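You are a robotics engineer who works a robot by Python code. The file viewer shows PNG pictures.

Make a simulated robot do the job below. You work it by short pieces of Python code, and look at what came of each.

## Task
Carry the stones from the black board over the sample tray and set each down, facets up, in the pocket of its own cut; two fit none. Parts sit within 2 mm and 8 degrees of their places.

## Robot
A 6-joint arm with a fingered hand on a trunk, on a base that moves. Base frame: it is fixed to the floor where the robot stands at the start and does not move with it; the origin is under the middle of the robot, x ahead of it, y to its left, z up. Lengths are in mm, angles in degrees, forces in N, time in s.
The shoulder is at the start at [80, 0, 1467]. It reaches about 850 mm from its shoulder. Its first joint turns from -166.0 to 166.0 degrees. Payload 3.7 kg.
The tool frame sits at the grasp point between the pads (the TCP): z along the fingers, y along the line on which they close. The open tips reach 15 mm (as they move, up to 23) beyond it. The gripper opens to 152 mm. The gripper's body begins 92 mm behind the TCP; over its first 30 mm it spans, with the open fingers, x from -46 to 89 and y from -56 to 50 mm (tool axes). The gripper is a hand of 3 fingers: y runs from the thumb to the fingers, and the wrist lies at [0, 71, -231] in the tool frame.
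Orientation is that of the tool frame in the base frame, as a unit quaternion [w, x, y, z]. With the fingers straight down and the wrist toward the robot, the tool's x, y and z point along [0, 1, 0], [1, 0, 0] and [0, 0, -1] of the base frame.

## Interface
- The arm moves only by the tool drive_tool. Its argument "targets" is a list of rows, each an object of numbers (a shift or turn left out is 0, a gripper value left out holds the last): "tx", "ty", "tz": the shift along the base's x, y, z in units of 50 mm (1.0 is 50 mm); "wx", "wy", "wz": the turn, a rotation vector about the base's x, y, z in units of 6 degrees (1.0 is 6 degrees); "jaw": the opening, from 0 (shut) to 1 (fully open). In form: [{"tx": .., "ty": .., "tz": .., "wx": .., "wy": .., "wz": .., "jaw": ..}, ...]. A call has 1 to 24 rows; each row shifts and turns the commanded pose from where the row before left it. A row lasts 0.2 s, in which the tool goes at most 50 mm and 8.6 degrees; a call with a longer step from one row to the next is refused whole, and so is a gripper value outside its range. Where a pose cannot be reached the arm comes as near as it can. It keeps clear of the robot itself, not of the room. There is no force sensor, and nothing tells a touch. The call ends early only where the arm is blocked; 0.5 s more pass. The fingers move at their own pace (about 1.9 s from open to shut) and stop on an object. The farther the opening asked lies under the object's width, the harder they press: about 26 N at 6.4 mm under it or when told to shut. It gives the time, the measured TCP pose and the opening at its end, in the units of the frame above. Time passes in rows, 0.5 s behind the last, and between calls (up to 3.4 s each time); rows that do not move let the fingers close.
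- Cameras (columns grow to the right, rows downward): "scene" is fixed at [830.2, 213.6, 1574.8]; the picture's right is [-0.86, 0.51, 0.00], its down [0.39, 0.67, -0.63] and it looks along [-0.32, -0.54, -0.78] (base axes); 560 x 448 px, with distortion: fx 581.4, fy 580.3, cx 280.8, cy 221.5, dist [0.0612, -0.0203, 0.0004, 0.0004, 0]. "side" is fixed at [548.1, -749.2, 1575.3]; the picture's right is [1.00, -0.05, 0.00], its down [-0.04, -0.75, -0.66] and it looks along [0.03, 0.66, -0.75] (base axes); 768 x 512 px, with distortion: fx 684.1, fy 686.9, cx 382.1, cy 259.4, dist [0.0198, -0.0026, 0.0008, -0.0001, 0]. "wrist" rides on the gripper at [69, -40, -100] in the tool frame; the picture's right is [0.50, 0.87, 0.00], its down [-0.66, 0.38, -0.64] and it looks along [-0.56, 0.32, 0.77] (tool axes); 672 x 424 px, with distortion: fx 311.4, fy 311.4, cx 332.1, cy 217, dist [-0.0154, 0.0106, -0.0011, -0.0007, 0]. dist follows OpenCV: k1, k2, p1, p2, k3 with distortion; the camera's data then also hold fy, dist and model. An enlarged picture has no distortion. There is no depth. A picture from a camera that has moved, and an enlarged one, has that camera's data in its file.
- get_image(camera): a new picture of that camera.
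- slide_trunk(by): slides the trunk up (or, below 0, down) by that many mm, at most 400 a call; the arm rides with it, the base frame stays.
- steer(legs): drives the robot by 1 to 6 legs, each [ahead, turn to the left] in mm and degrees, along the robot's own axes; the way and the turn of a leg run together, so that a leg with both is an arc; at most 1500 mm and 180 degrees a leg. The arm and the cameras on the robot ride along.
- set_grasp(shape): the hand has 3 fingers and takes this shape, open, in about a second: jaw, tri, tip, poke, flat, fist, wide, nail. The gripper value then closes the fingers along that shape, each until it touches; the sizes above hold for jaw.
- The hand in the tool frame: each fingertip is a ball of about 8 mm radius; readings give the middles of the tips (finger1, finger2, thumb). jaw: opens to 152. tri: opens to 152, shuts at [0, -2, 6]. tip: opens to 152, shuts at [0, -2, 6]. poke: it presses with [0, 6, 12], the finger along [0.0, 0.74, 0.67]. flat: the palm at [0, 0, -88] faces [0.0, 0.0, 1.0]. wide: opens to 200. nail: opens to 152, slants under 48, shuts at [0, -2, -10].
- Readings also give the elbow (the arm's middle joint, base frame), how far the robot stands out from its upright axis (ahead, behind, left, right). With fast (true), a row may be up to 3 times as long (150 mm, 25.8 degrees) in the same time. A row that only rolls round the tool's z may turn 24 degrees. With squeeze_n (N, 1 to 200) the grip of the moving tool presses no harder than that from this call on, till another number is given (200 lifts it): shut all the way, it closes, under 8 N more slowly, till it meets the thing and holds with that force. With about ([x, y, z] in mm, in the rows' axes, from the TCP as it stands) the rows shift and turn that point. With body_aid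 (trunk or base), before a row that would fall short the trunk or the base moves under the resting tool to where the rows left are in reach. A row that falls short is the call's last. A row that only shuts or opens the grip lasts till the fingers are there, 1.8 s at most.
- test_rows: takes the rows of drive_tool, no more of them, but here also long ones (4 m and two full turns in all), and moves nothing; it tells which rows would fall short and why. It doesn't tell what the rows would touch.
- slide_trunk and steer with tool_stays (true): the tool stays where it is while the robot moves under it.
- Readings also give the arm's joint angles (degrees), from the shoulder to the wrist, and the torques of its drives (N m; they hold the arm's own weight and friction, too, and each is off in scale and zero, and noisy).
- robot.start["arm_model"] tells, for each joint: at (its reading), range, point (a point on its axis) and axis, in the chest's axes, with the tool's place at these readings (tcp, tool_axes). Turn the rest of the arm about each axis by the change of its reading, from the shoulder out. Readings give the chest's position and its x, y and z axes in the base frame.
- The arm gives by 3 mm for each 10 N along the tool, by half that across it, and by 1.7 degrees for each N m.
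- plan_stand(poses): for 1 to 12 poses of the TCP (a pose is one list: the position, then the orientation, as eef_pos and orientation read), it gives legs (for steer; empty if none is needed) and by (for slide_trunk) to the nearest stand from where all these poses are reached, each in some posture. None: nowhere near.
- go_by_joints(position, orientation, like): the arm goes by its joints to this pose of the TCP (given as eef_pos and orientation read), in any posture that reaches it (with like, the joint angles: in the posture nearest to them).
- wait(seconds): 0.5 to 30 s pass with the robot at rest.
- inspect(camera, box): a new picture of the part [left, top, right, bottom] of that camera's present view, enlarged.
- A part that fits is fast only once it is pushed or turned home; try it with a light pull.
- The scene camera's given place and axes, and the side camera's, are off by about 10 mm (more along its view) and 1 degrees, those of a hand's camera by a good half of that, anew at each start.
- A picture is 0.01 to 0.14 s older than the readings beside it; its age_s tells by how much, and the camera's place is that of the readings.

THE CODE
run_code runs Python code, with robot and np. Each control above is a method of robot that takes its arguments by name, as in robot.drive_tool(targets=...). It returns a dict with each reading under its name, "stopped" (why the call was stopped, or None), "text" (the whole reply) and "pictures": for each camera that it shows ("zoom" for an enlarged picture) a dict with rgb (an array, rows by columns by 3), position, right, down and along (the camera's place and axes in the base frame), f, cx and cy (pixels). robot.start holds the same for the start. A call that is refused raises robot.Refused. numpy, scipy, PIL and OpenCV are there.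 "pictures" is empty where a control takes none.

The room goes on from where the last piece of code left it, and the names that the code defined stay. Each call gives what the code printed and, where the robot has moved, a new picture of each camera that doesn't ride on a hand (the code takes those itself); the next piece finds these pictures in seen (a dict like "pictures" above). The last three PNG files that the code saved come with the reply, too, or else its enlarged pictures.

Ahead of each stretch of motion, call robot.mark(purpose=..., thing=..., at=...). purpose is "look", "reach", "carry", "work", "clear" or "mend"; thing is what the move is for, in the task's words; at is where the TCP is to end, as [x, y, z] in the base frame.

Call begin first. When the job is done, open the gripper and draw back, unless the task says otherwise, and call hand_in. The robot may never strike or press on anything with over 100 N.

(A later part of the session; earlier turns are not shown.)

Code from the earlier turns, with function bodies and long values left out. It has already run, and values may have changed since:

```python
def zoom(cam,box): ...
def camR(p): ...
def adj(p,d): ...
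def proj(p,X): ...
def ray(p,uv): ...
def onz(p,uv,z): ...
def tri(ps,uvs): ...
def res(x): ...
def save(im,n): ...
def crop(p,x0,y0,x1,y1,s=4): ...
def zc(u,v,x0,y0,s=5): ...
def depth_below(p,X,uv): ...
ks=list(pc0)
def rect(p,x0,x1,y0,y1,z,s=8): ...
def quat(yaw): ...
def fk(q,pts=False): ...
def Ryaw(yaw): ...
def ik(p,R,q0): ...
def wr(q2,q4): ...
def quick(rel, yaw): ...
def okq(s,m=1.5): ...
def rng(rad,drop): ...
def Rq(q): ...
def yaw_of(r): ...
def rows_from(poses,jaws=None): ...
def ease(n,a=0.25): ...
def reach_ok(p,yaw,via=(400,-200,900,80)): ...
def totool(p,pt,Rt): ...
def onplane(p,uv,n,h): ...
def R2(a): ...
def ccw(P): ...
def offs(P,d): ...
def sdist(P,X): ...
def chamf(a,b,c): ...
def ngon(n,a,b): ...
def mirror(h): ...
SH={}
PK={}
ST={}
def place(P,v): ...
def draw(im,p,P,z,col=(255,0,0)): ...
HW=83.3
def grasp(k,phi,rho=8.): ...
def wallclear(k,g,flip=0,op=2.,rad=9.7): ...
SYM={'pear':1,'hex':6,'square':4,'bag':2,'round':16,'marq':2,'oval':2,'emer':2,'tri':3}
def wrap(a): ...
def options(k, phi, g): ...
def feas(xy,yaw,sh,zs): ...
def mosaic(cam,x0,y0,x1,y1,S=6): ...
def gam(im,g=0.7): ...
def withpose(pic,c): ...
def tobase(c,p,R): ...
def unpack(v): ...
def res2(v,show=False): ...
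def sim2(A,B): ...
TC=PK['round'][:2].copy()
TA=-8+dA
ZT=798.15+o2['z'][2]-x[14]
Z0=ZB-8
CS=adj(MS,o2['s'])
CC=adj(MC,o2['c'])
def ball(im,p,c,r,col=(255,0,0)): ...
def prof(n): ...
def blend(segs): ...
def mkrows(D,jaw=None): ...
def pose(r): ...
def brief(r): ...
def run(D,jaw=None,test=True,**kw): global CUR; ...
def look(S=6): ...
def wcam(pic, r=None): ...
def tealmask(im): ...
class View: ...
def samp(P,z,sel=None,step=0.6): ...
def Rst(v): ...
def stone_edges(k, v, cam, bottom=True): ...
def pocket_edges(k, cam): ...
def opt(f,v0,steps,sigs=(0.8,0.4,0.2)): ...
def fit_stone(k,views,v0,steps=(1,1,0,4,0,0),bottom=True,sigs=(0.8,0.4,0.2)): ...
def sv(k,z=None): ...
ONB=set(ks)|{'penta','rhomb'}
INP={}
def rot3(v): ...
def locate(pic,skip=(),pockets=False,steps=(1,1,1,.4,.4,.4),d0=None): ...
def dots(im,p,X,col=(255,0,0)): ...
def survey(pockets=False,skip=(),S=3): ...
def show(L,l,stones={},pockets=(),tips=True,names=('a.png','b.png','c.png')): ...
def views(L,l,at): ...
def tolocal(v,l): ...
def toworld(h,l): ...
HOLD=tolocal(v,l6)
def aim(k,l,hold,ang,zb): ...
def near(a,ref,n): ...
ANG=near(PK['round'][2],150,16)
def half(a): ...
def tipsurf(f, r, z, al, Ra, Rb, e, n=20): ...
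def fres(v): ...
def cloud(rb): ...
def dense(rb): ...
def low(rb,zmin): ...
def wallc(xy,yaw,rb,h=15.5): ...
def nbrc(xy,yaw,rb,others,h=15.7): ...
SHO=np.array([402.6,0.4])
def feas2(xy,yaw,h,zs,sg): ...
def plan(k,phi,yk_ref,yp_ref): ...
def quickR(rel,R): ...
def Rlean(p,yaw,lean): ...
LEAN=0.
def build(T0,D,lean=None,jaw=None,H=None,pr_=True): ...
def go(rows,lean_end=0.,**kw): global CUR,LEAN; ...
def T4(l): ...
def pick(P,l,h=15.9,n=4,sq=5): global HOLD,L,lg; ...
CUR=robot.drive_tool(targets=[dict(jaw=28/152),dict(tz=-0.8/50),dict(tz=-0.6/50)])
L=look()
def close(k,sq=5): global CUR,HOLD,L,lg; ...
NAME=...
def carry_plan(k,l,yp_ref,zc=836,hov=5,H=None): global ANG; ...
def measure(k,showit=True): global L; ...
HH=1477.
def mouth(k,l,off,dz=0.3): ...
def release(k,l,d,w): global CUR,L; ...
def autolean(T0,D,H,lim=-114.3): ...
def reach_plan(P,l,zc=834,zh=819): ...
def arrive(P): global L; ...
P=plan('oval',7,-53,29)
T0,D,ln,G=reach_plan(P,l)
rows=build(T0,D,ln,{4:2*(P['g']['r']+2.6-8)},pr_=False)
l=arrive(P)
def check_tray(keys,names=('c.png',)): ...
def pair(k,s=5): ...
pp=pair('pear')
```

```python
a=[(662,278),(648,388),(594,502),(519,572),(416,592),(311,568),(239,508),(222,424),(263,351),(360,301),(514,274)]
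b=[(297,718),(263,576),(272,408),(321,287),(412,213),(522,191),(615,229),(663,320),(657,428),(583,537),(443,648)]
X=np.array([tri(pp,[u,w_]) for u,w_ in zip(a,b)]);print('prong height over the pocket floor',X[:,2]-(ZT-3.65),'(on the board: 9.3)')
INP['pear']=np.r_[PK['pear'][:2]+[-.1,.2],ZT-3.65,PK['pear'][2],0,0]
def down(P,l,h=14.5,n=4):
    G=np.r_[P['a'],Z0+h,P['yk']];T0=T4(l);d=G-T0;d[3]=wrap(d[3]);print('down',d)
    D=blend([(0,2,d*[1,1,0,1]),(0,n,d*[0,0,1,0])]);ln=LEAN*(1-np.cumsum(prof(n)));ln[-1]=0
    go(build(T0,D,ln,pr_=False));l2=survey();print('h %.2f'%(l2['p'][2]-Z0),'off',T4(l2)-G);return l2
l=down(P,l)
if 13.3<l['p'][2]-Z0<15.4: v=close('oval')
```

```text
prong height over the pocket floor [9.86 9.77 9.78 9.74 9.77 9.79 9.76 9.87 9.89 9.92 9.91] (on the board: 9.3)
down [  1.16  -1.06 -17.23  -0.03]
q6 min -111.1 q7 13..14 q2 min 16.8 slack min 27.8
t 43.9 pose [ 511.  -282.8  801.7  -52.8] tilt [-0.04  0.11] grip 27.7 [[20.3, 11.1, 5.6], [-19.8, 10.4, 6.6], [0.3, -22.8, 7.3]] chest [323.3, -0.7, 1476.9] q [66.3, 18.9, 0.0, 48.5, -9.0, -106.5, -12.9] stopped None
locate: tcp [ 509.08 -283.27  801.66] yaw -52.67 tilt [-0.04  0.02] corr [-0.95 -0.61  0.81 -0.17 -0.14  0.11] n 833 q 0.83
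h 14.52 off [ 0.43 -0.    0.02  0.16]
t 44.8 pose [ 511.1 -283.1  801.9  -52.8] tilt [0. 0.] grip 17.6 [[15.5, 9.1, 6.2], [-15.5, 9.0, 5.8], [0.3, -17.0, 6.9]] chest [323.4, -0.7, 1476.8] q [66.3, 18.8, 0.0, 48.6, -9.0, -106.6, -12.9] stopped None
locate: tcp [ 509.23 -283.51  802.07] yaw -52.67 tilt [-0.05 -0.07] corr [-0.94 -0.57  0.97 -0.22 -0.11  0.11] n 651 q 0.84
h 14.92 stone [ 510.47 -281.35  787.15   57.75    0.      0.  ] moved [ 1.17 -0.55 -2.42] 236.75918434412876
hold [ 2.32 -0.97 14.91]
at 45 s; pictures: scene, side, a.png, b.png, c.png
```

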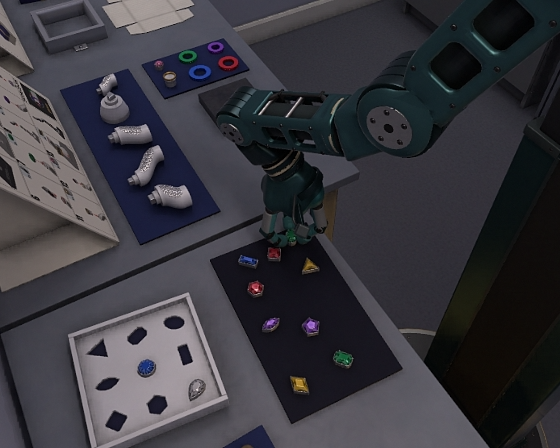

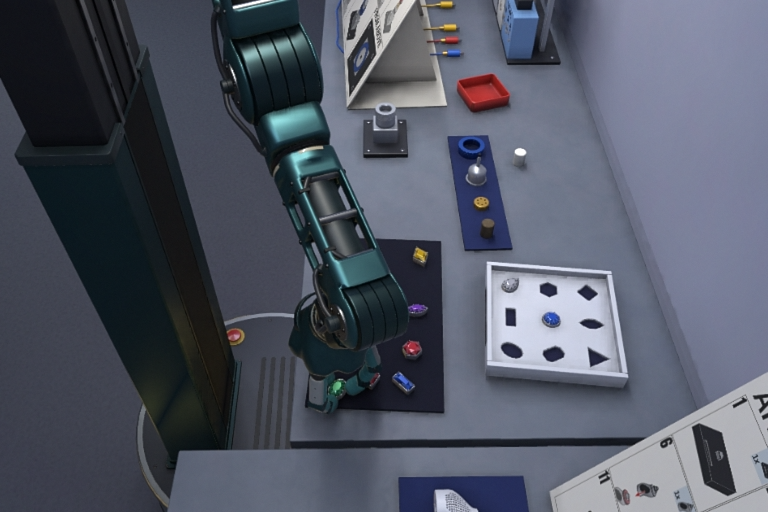

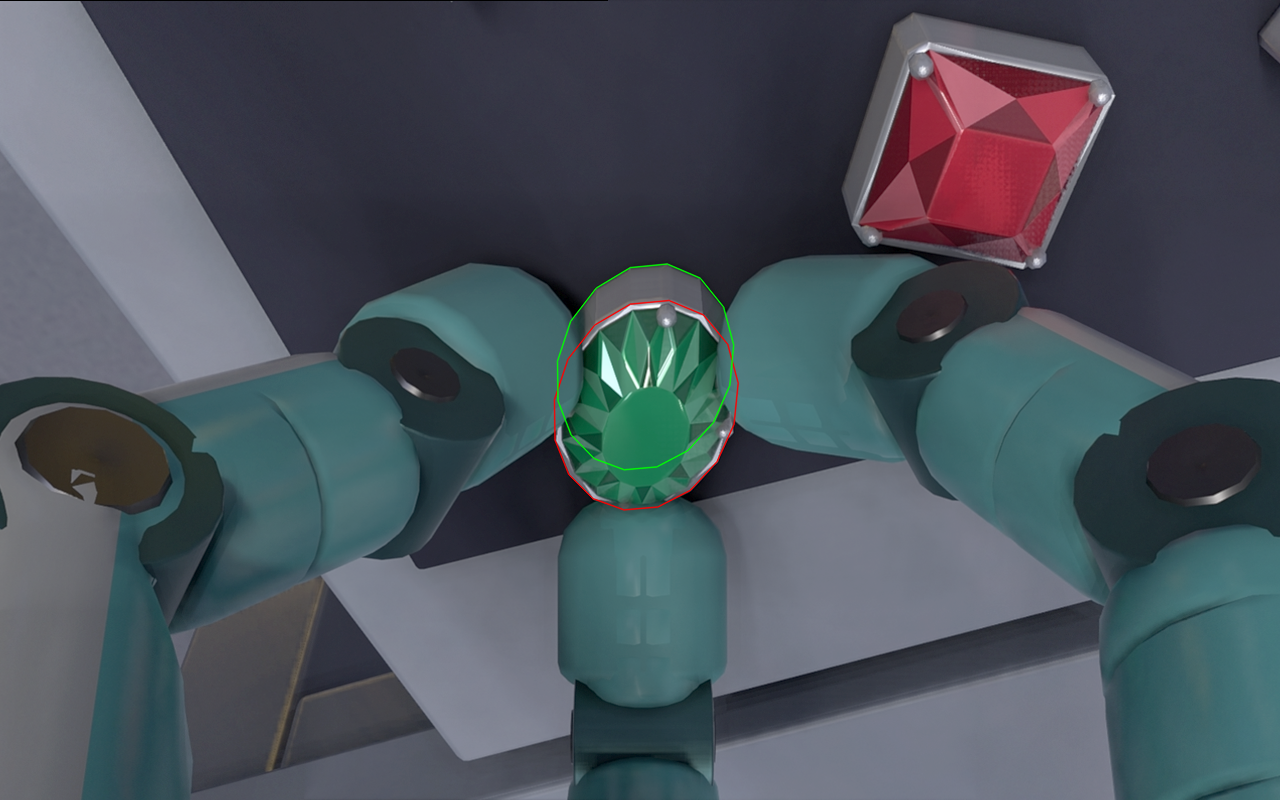

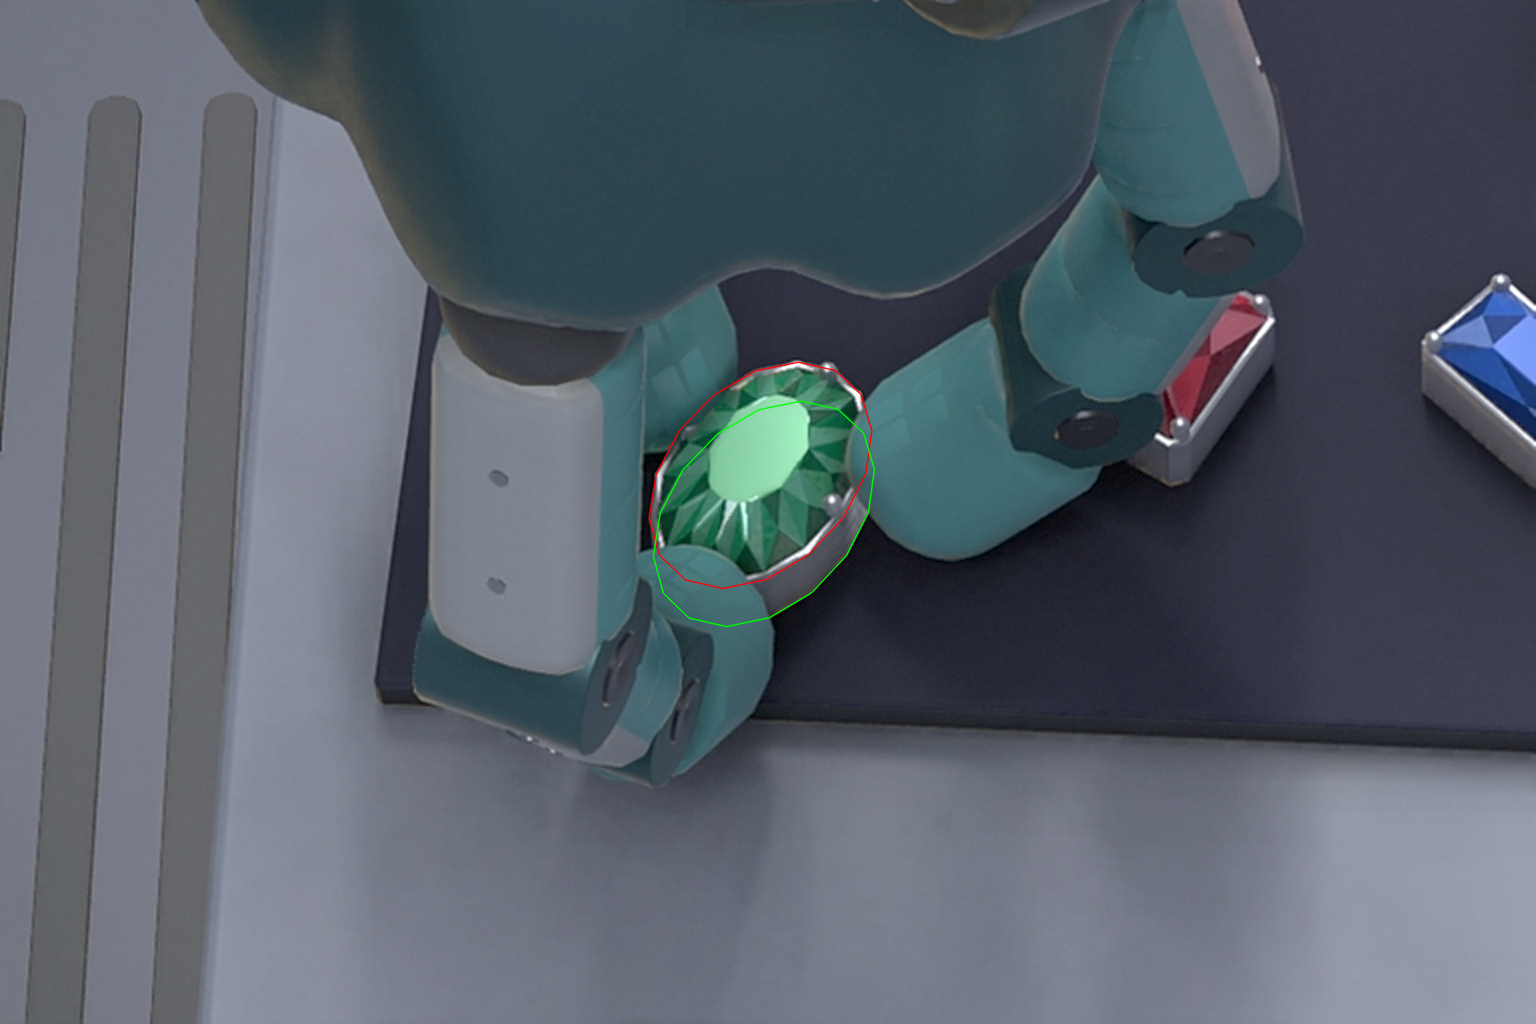

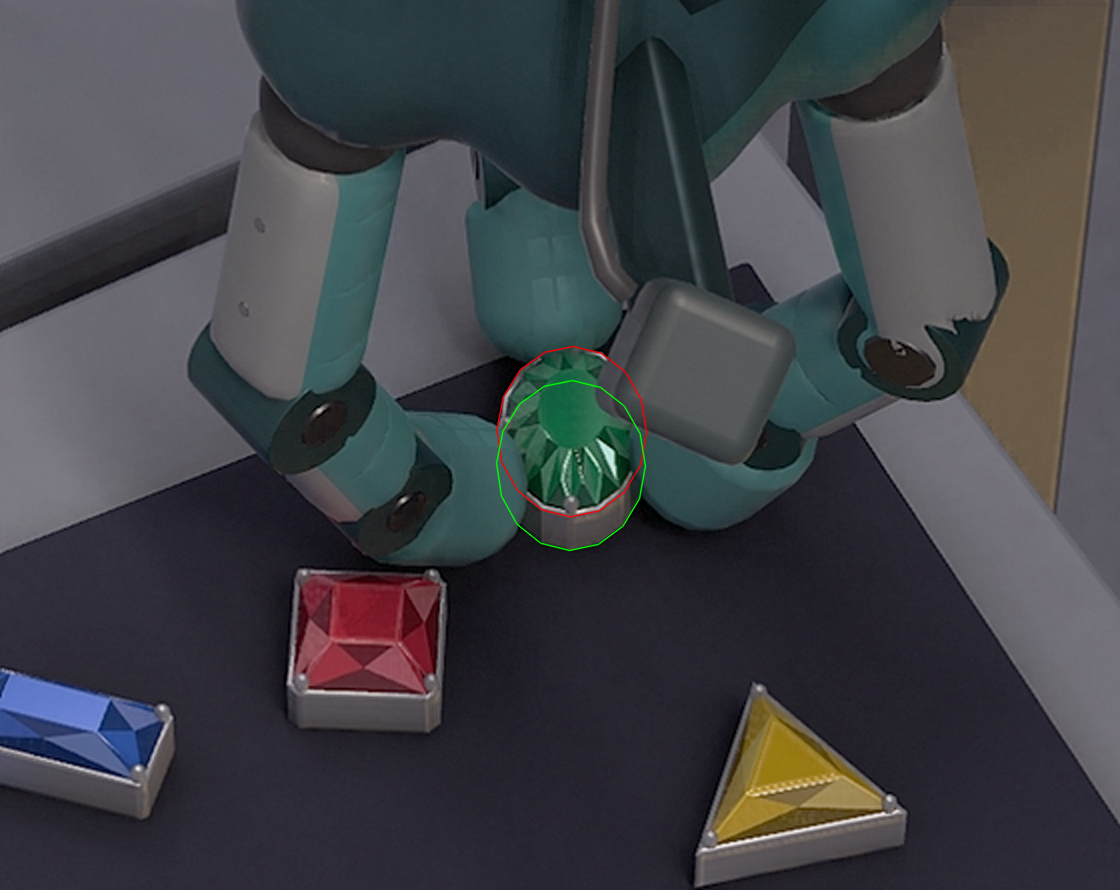

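```python
k='oval';v=toworld(HOLD,lg);ANG=near(PK[k][2],v[3]+84,2);d=aim(k,lg,HOLD,ANG,ZT+7+62);T0=T4(lg);G=T0+d;print(G,wallc(G[:2],G[3],16.8,14.9))
D=blend([(0,4,[0,0,20,0]),(3,13,d*[1,1,0,1]),(3,13,[0,0,d[2]-20,0])]);ln=autolean(T0,D,HH);rows=build(T0,D,ln);
```

```text
[ 748.83 -233.48  881.57   31.78] [15.2   7.42  2.13]
[[ 509.2 -283.5  805.   -52.7    0.  -107.4   13.3   18.4   30.1]
 [ 509.2 -283.5  812.1  -52.7    0.  -109.7   13.6   17.5   35.5]
 [ 509.2 -283.5  819.1  -52.7    0.  -111.8   14.    16.7   40.8]
 [ 516.2 -282.   823.8  -50.2    0.  -112.9   15.2   16.5   43.8]
 [ 532.9 -278.6  827.9  -44.3    0.  -113.4   17.7   16.6   45.2]
 [ 554.3 -274.1  833.3  -36.8    0.  -113.7   21.1   17.1   46.3]
 [ 575.6 -269.6  838.6  -29.3    0.  -113.7   24.7   17.8   46.5]
 [ 597.  -265.2  843.9  -21.7    0.  -113.3   28.4   18.8   46. ]
 [ 618.4 -260.7  849.2  -14.2    0.  -112.7   32.2   19.9   44.8]
 [ 639.7 -256.3  854.5   -6.7    0.  -111.6   36.2   21.3   42.9]
 [ 661.1 -251.8  859.8    0.8    0.  -110.2   40.3   22.8   40.6]
 [ 682.4 -247.3  865.1    8.4    0.  -108.5   44.4   24.4   37.7]
 [ 703.8 -242.9  870.4   15.9    0.  -106.3   48.5   26.2   34.5]
 [ 725.1 -238.4  875.7   23.4    0.  -103.7   52.6   28.1   30.9]
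 [ 741.8 -234.9  879.8   29.3    0.  -101.4   55.8   29.6   27.9]
 [ 748.8 -233.5  881.6   31.8    0.  -100.4   57.2   30.3   26.6]]
at 45 s; pictures: none, as the robot has not moved
```

```python
ONB.discard('oval')
robot.mark(purpose='carry',thing=NAME['oval'],at=[float(G[0]),float(G[1]),812.])
go(rows)
CUR=robot.slide_trunk(by=-62);brief(CUR);HH=1415.
l,v0,v,vw=measure('oval')
```

```text
t 48.5 pose [ 749.1  -232.3   881.     31.59] tilt [ 0.1  -0.06] grip 18.4 [[15.5, 9.1, 6.2], [-15.5, 9.0, 5.8], [0.3, -17.0, 6.9]] chest [323.4, -0.6, 1476.8] q [25.8, 30.2, 0.0, 47.9, -33.4, -100.4, -56.8] stopped None
t 49.7 pose [ 748.2  -232.1   819.8    31.33] tilt [0. 0.] grip 18.4 [[15.5, 9.1, 6.2], [-15.5, 9.0, 5.8], [0.3, -17.0, 6.9]] chest [322.8, -0.6, 1418.8] q [25.9, 30.5, 0.0, 46.5, -33.2, -99.6, -56.1] stopped None
locate: tcp [ 748.38 -232.97  819.13] yaw 31.44 tilt [0.05 0.  ] corr [-0.37  0.32  0.7   0.03  0.04  0.03] n 1397 q 0.69
off pocket: by hold [-0.45  0.54  6.56 -0.33] by 3 cams [-0.76  0.67  6.29 -0.14] wrist [-0.83  0.75  6.56 -0.8 ] tilt [0.06 0.02]
at 50 s; pictures: scene, side, a.png, b.png, c.png
```

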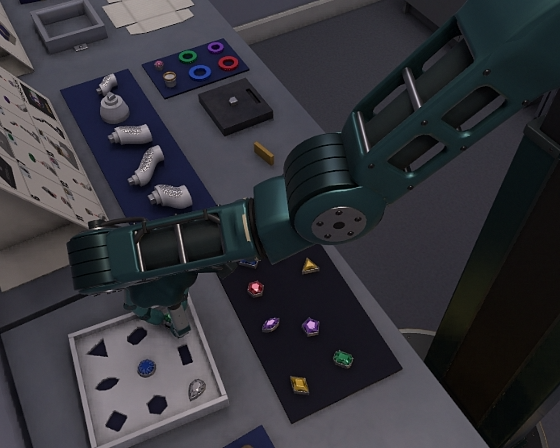

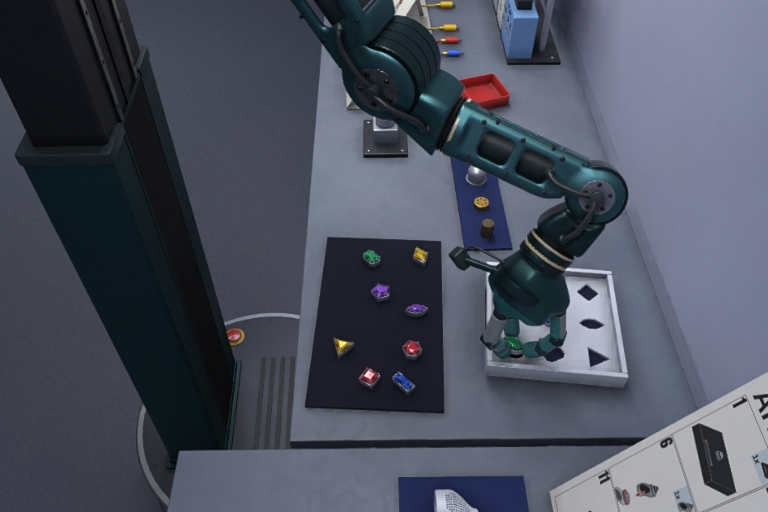

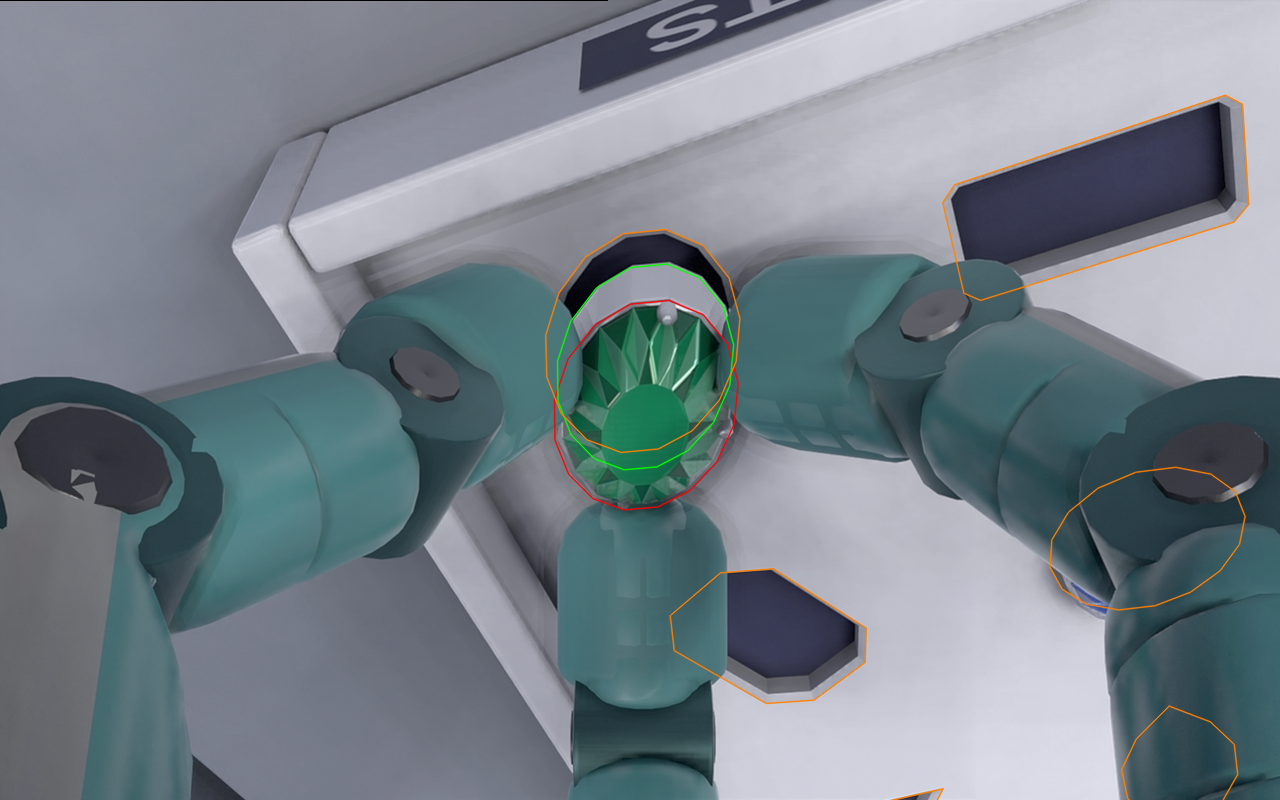

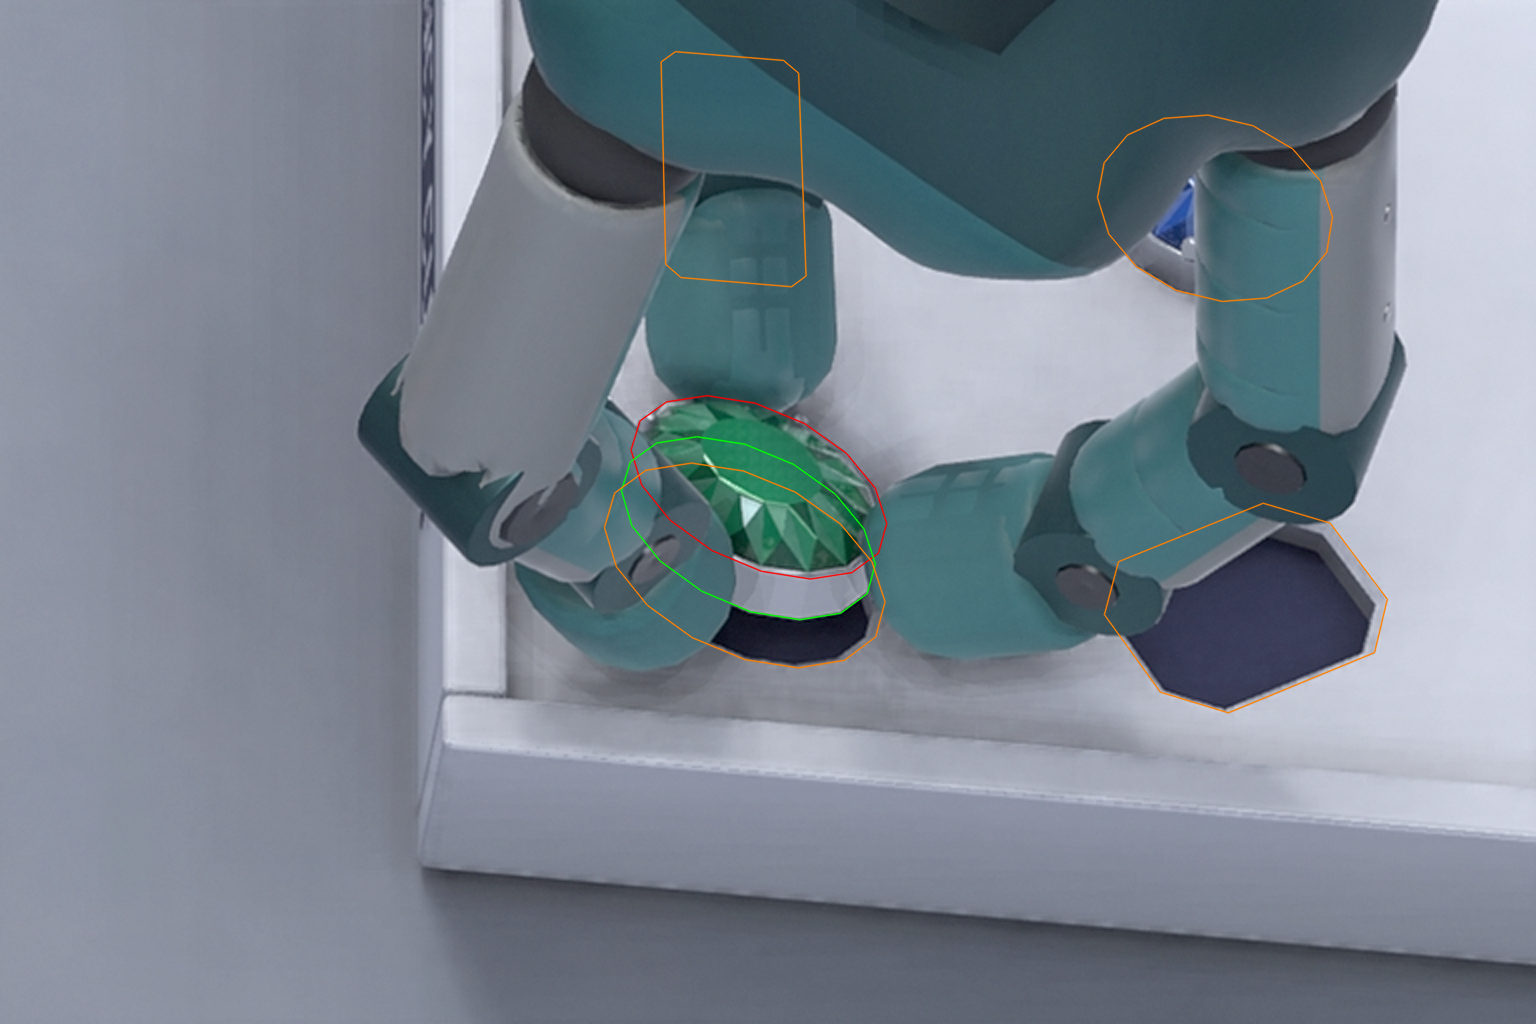

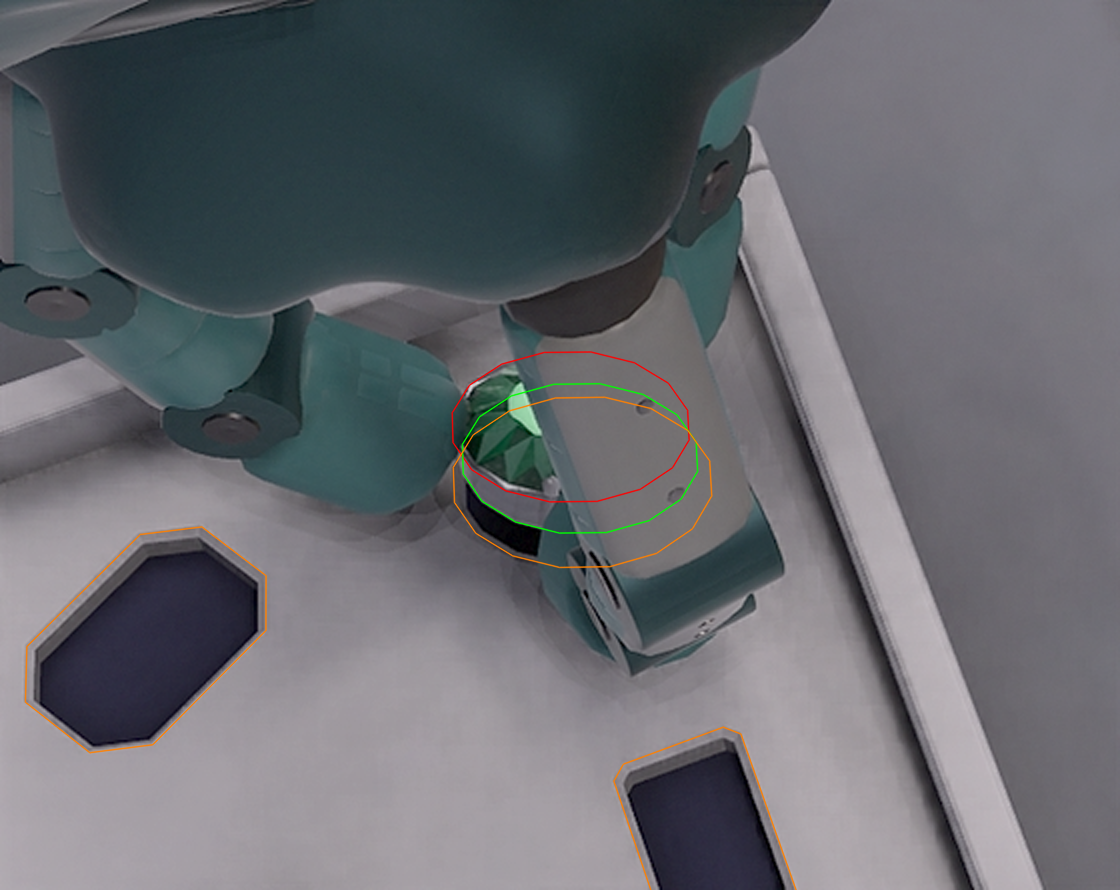

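```python
HH=1418.5
l,v0,v,vw=mouth('oval',l,[-0.65,0.65,6.4,-0.4],dz=0.)
```

```text
move [ 0.65 -0.65 -6.4   0.4 ]
q6 min -99.0 q7 55..56 q2 min 30.9 slack min 20.0
t 50.8 pose [ 749.8  -233.8   812.1    31.85] tilt [ 0.1  -0.06] grip 18.5 [[15.5, 9.1, 6.2], [-15.5, 9.0, 5.8], [0.3, -17.0, 6.9]] chest [322.2, 0.8, 1416.2] q [25.7, 31.1, 0.0, 44.4, -33.3, -98.1, -55.5] stopped None
locate: tcp [ 749.67 -232.91  812.58] yaw 31.94 tilt [ 0.08 -0.04] corr [-0.19  0.84 -0.13  0.07  0.12  0.05] n 1397 q 0.69
off pocket: by hold [0.83 0.57 0.01 0.16] by 3 cams [ 0.6   0.8  -0.33  0.36] wrist [0.64 0.88 0.01 0.34] tilt [ 0.02 -0.01]
moved [ 1.29  0.06 -6.55  0.49]
at 51 s; pictures: scene, side, a.png, b.png, c.png
```

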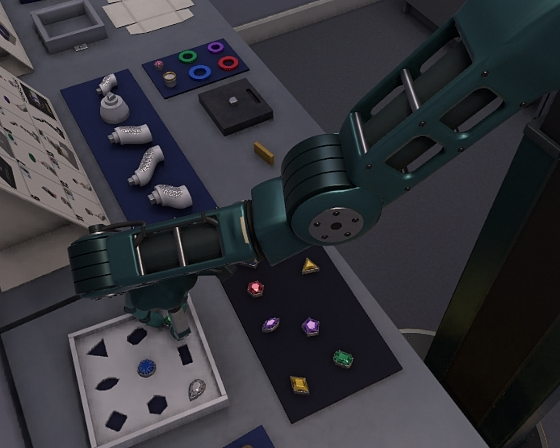

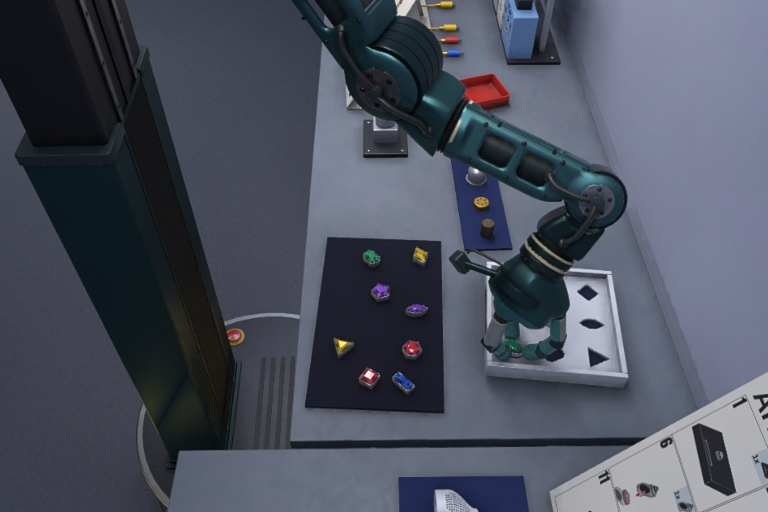

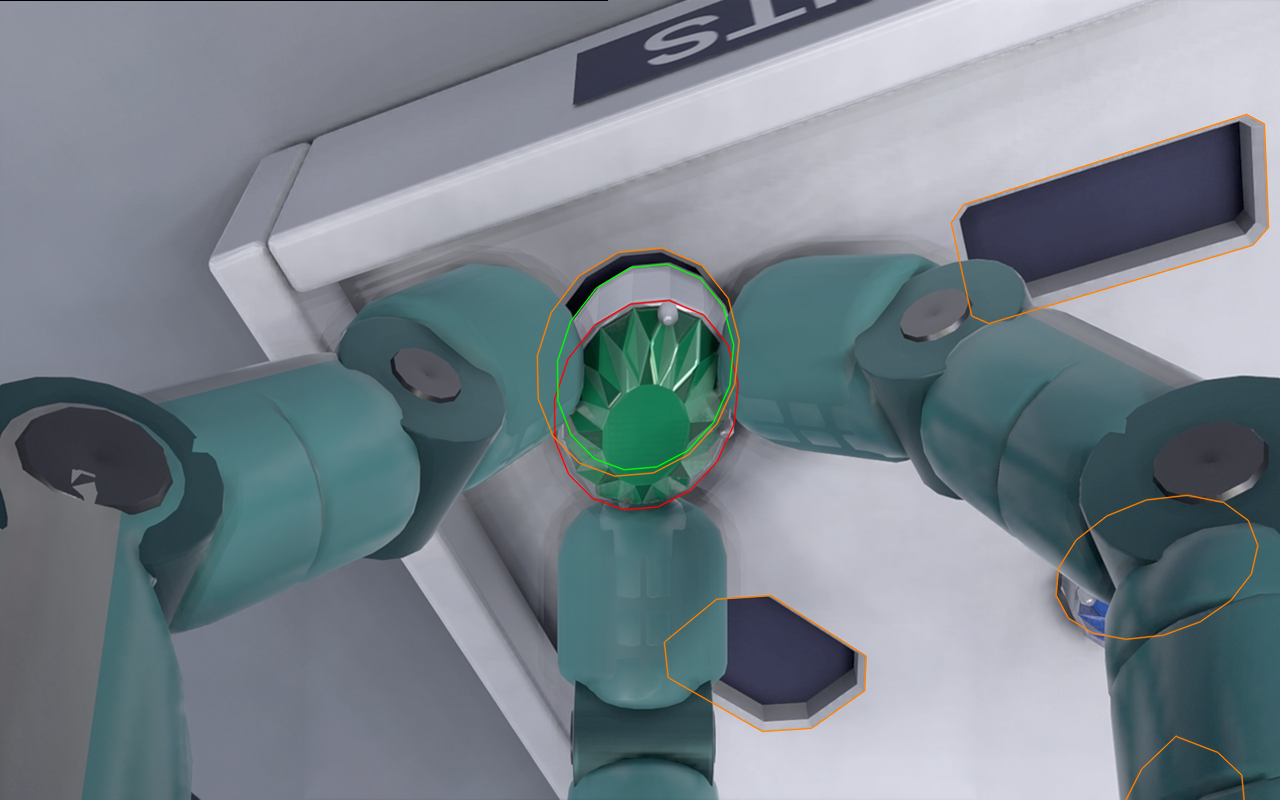

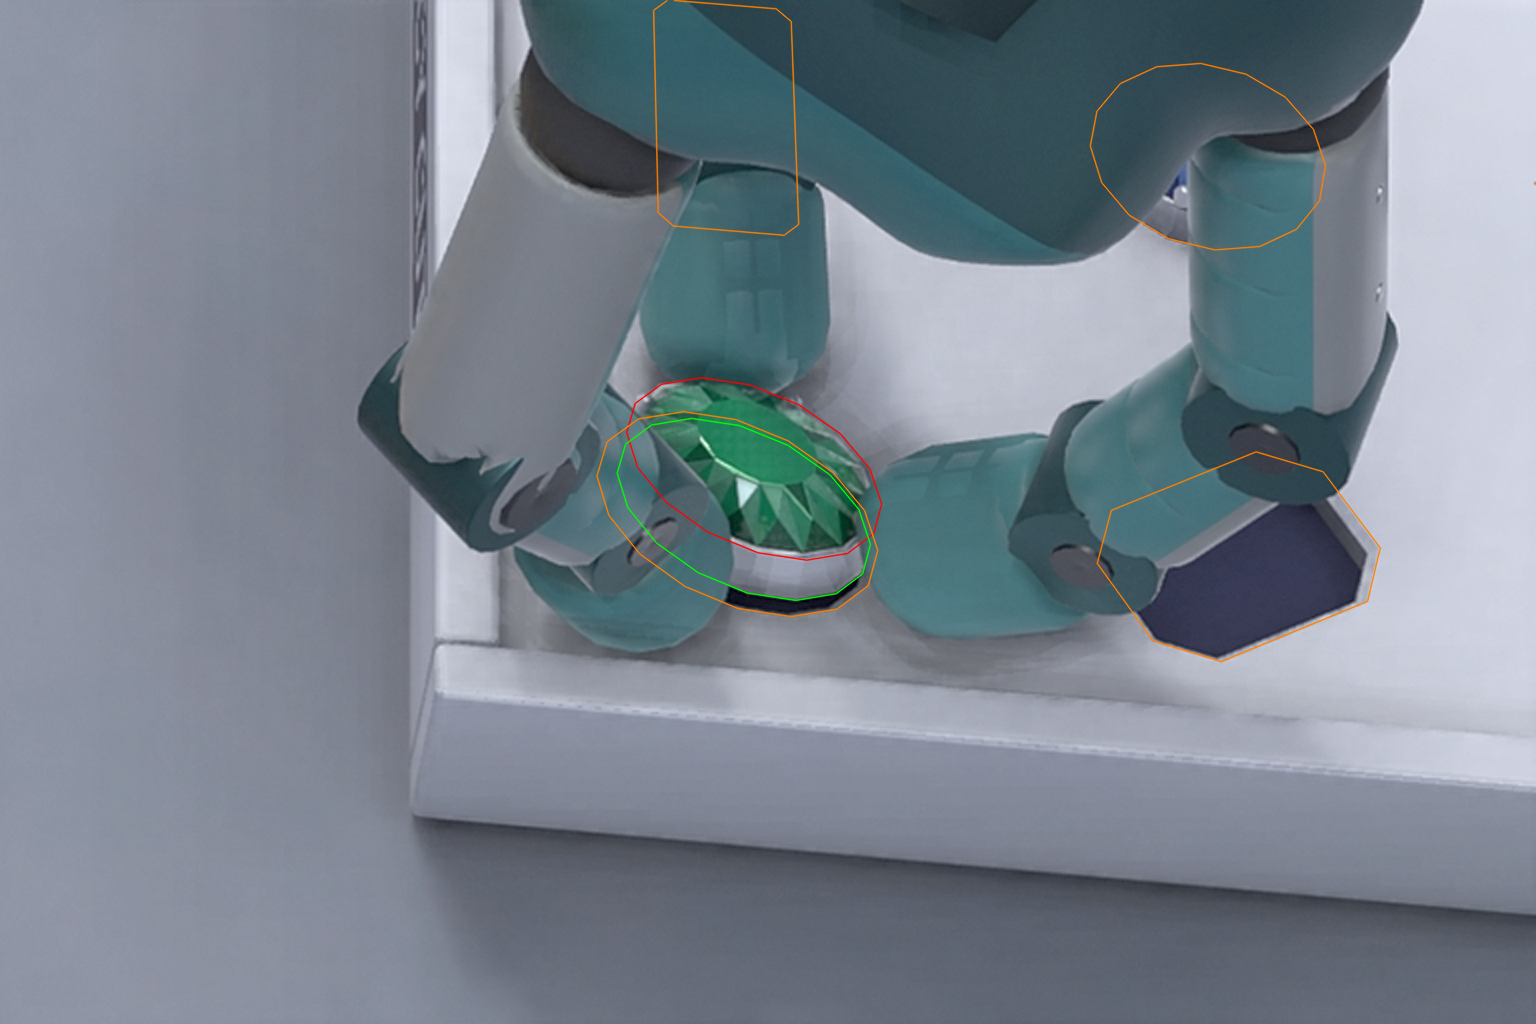

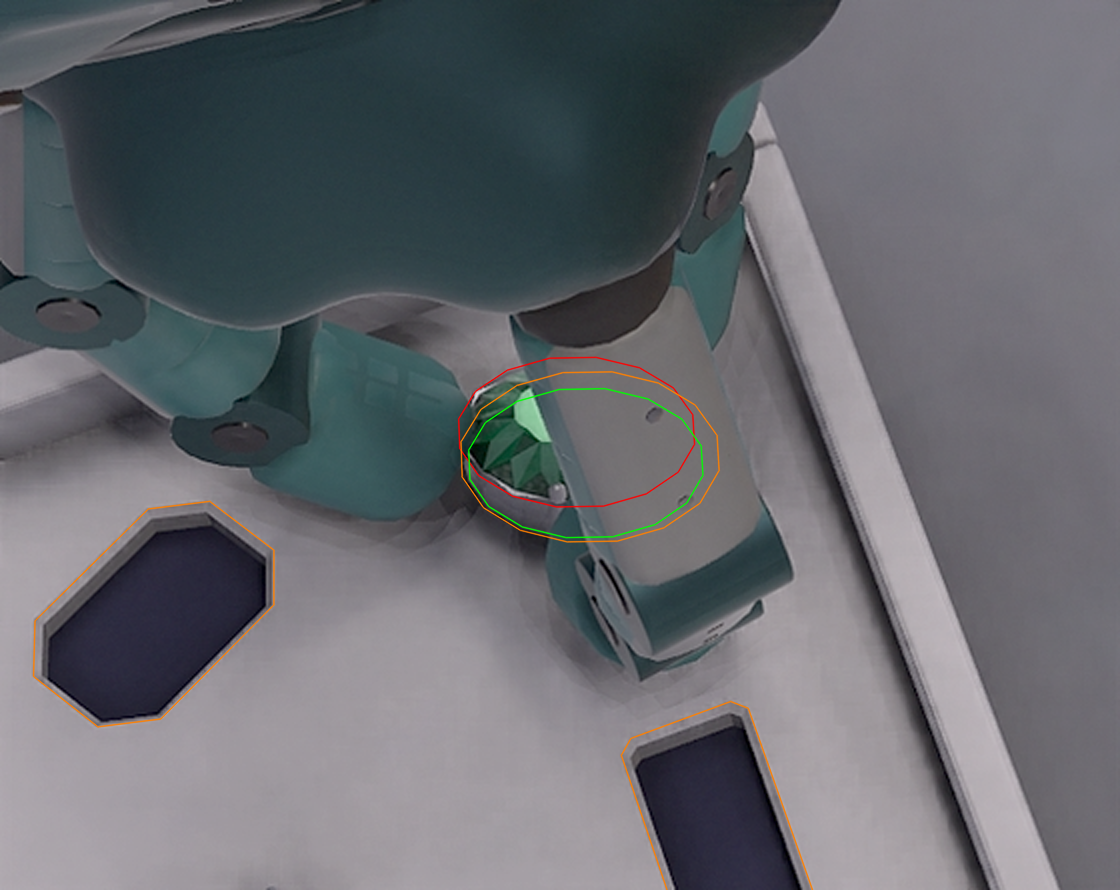

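```python
l=release('oval',l,[-0.45,-0.5,-0.7,-0.1],25.5)
```

```text
t 52.5 pose [ 749.6  -233.4   813.1    31.85] tilt [ 0.26 -0.01] grip 25.9 [[18.7, 10.7, 6.1], [-18.1, 11.0, 6.8], [0.3, -20.3, 6.3]] chest [322.2, 0.8, 1416.2] q [25.8, 31.1, 0.0, 44.3, -33.2, -97.9, -55.6] stopped None
locate: tcp [ 749.06 -233.35  811.88] yaw 31.92 tilt [0.09 0.  ] corr [-0.22  0.4   0.19  0.05  0.04  0.13] n 1435 q 0.68
stone off seat [-0.46  0.16 -0.01 -0.43  0.34  3.82] 134.54108783706815 hand moved [-0.61 -0.45 -0.7  -0.01]
at 52 s; pictures: scene, side, a.png, b.png, c.png
```

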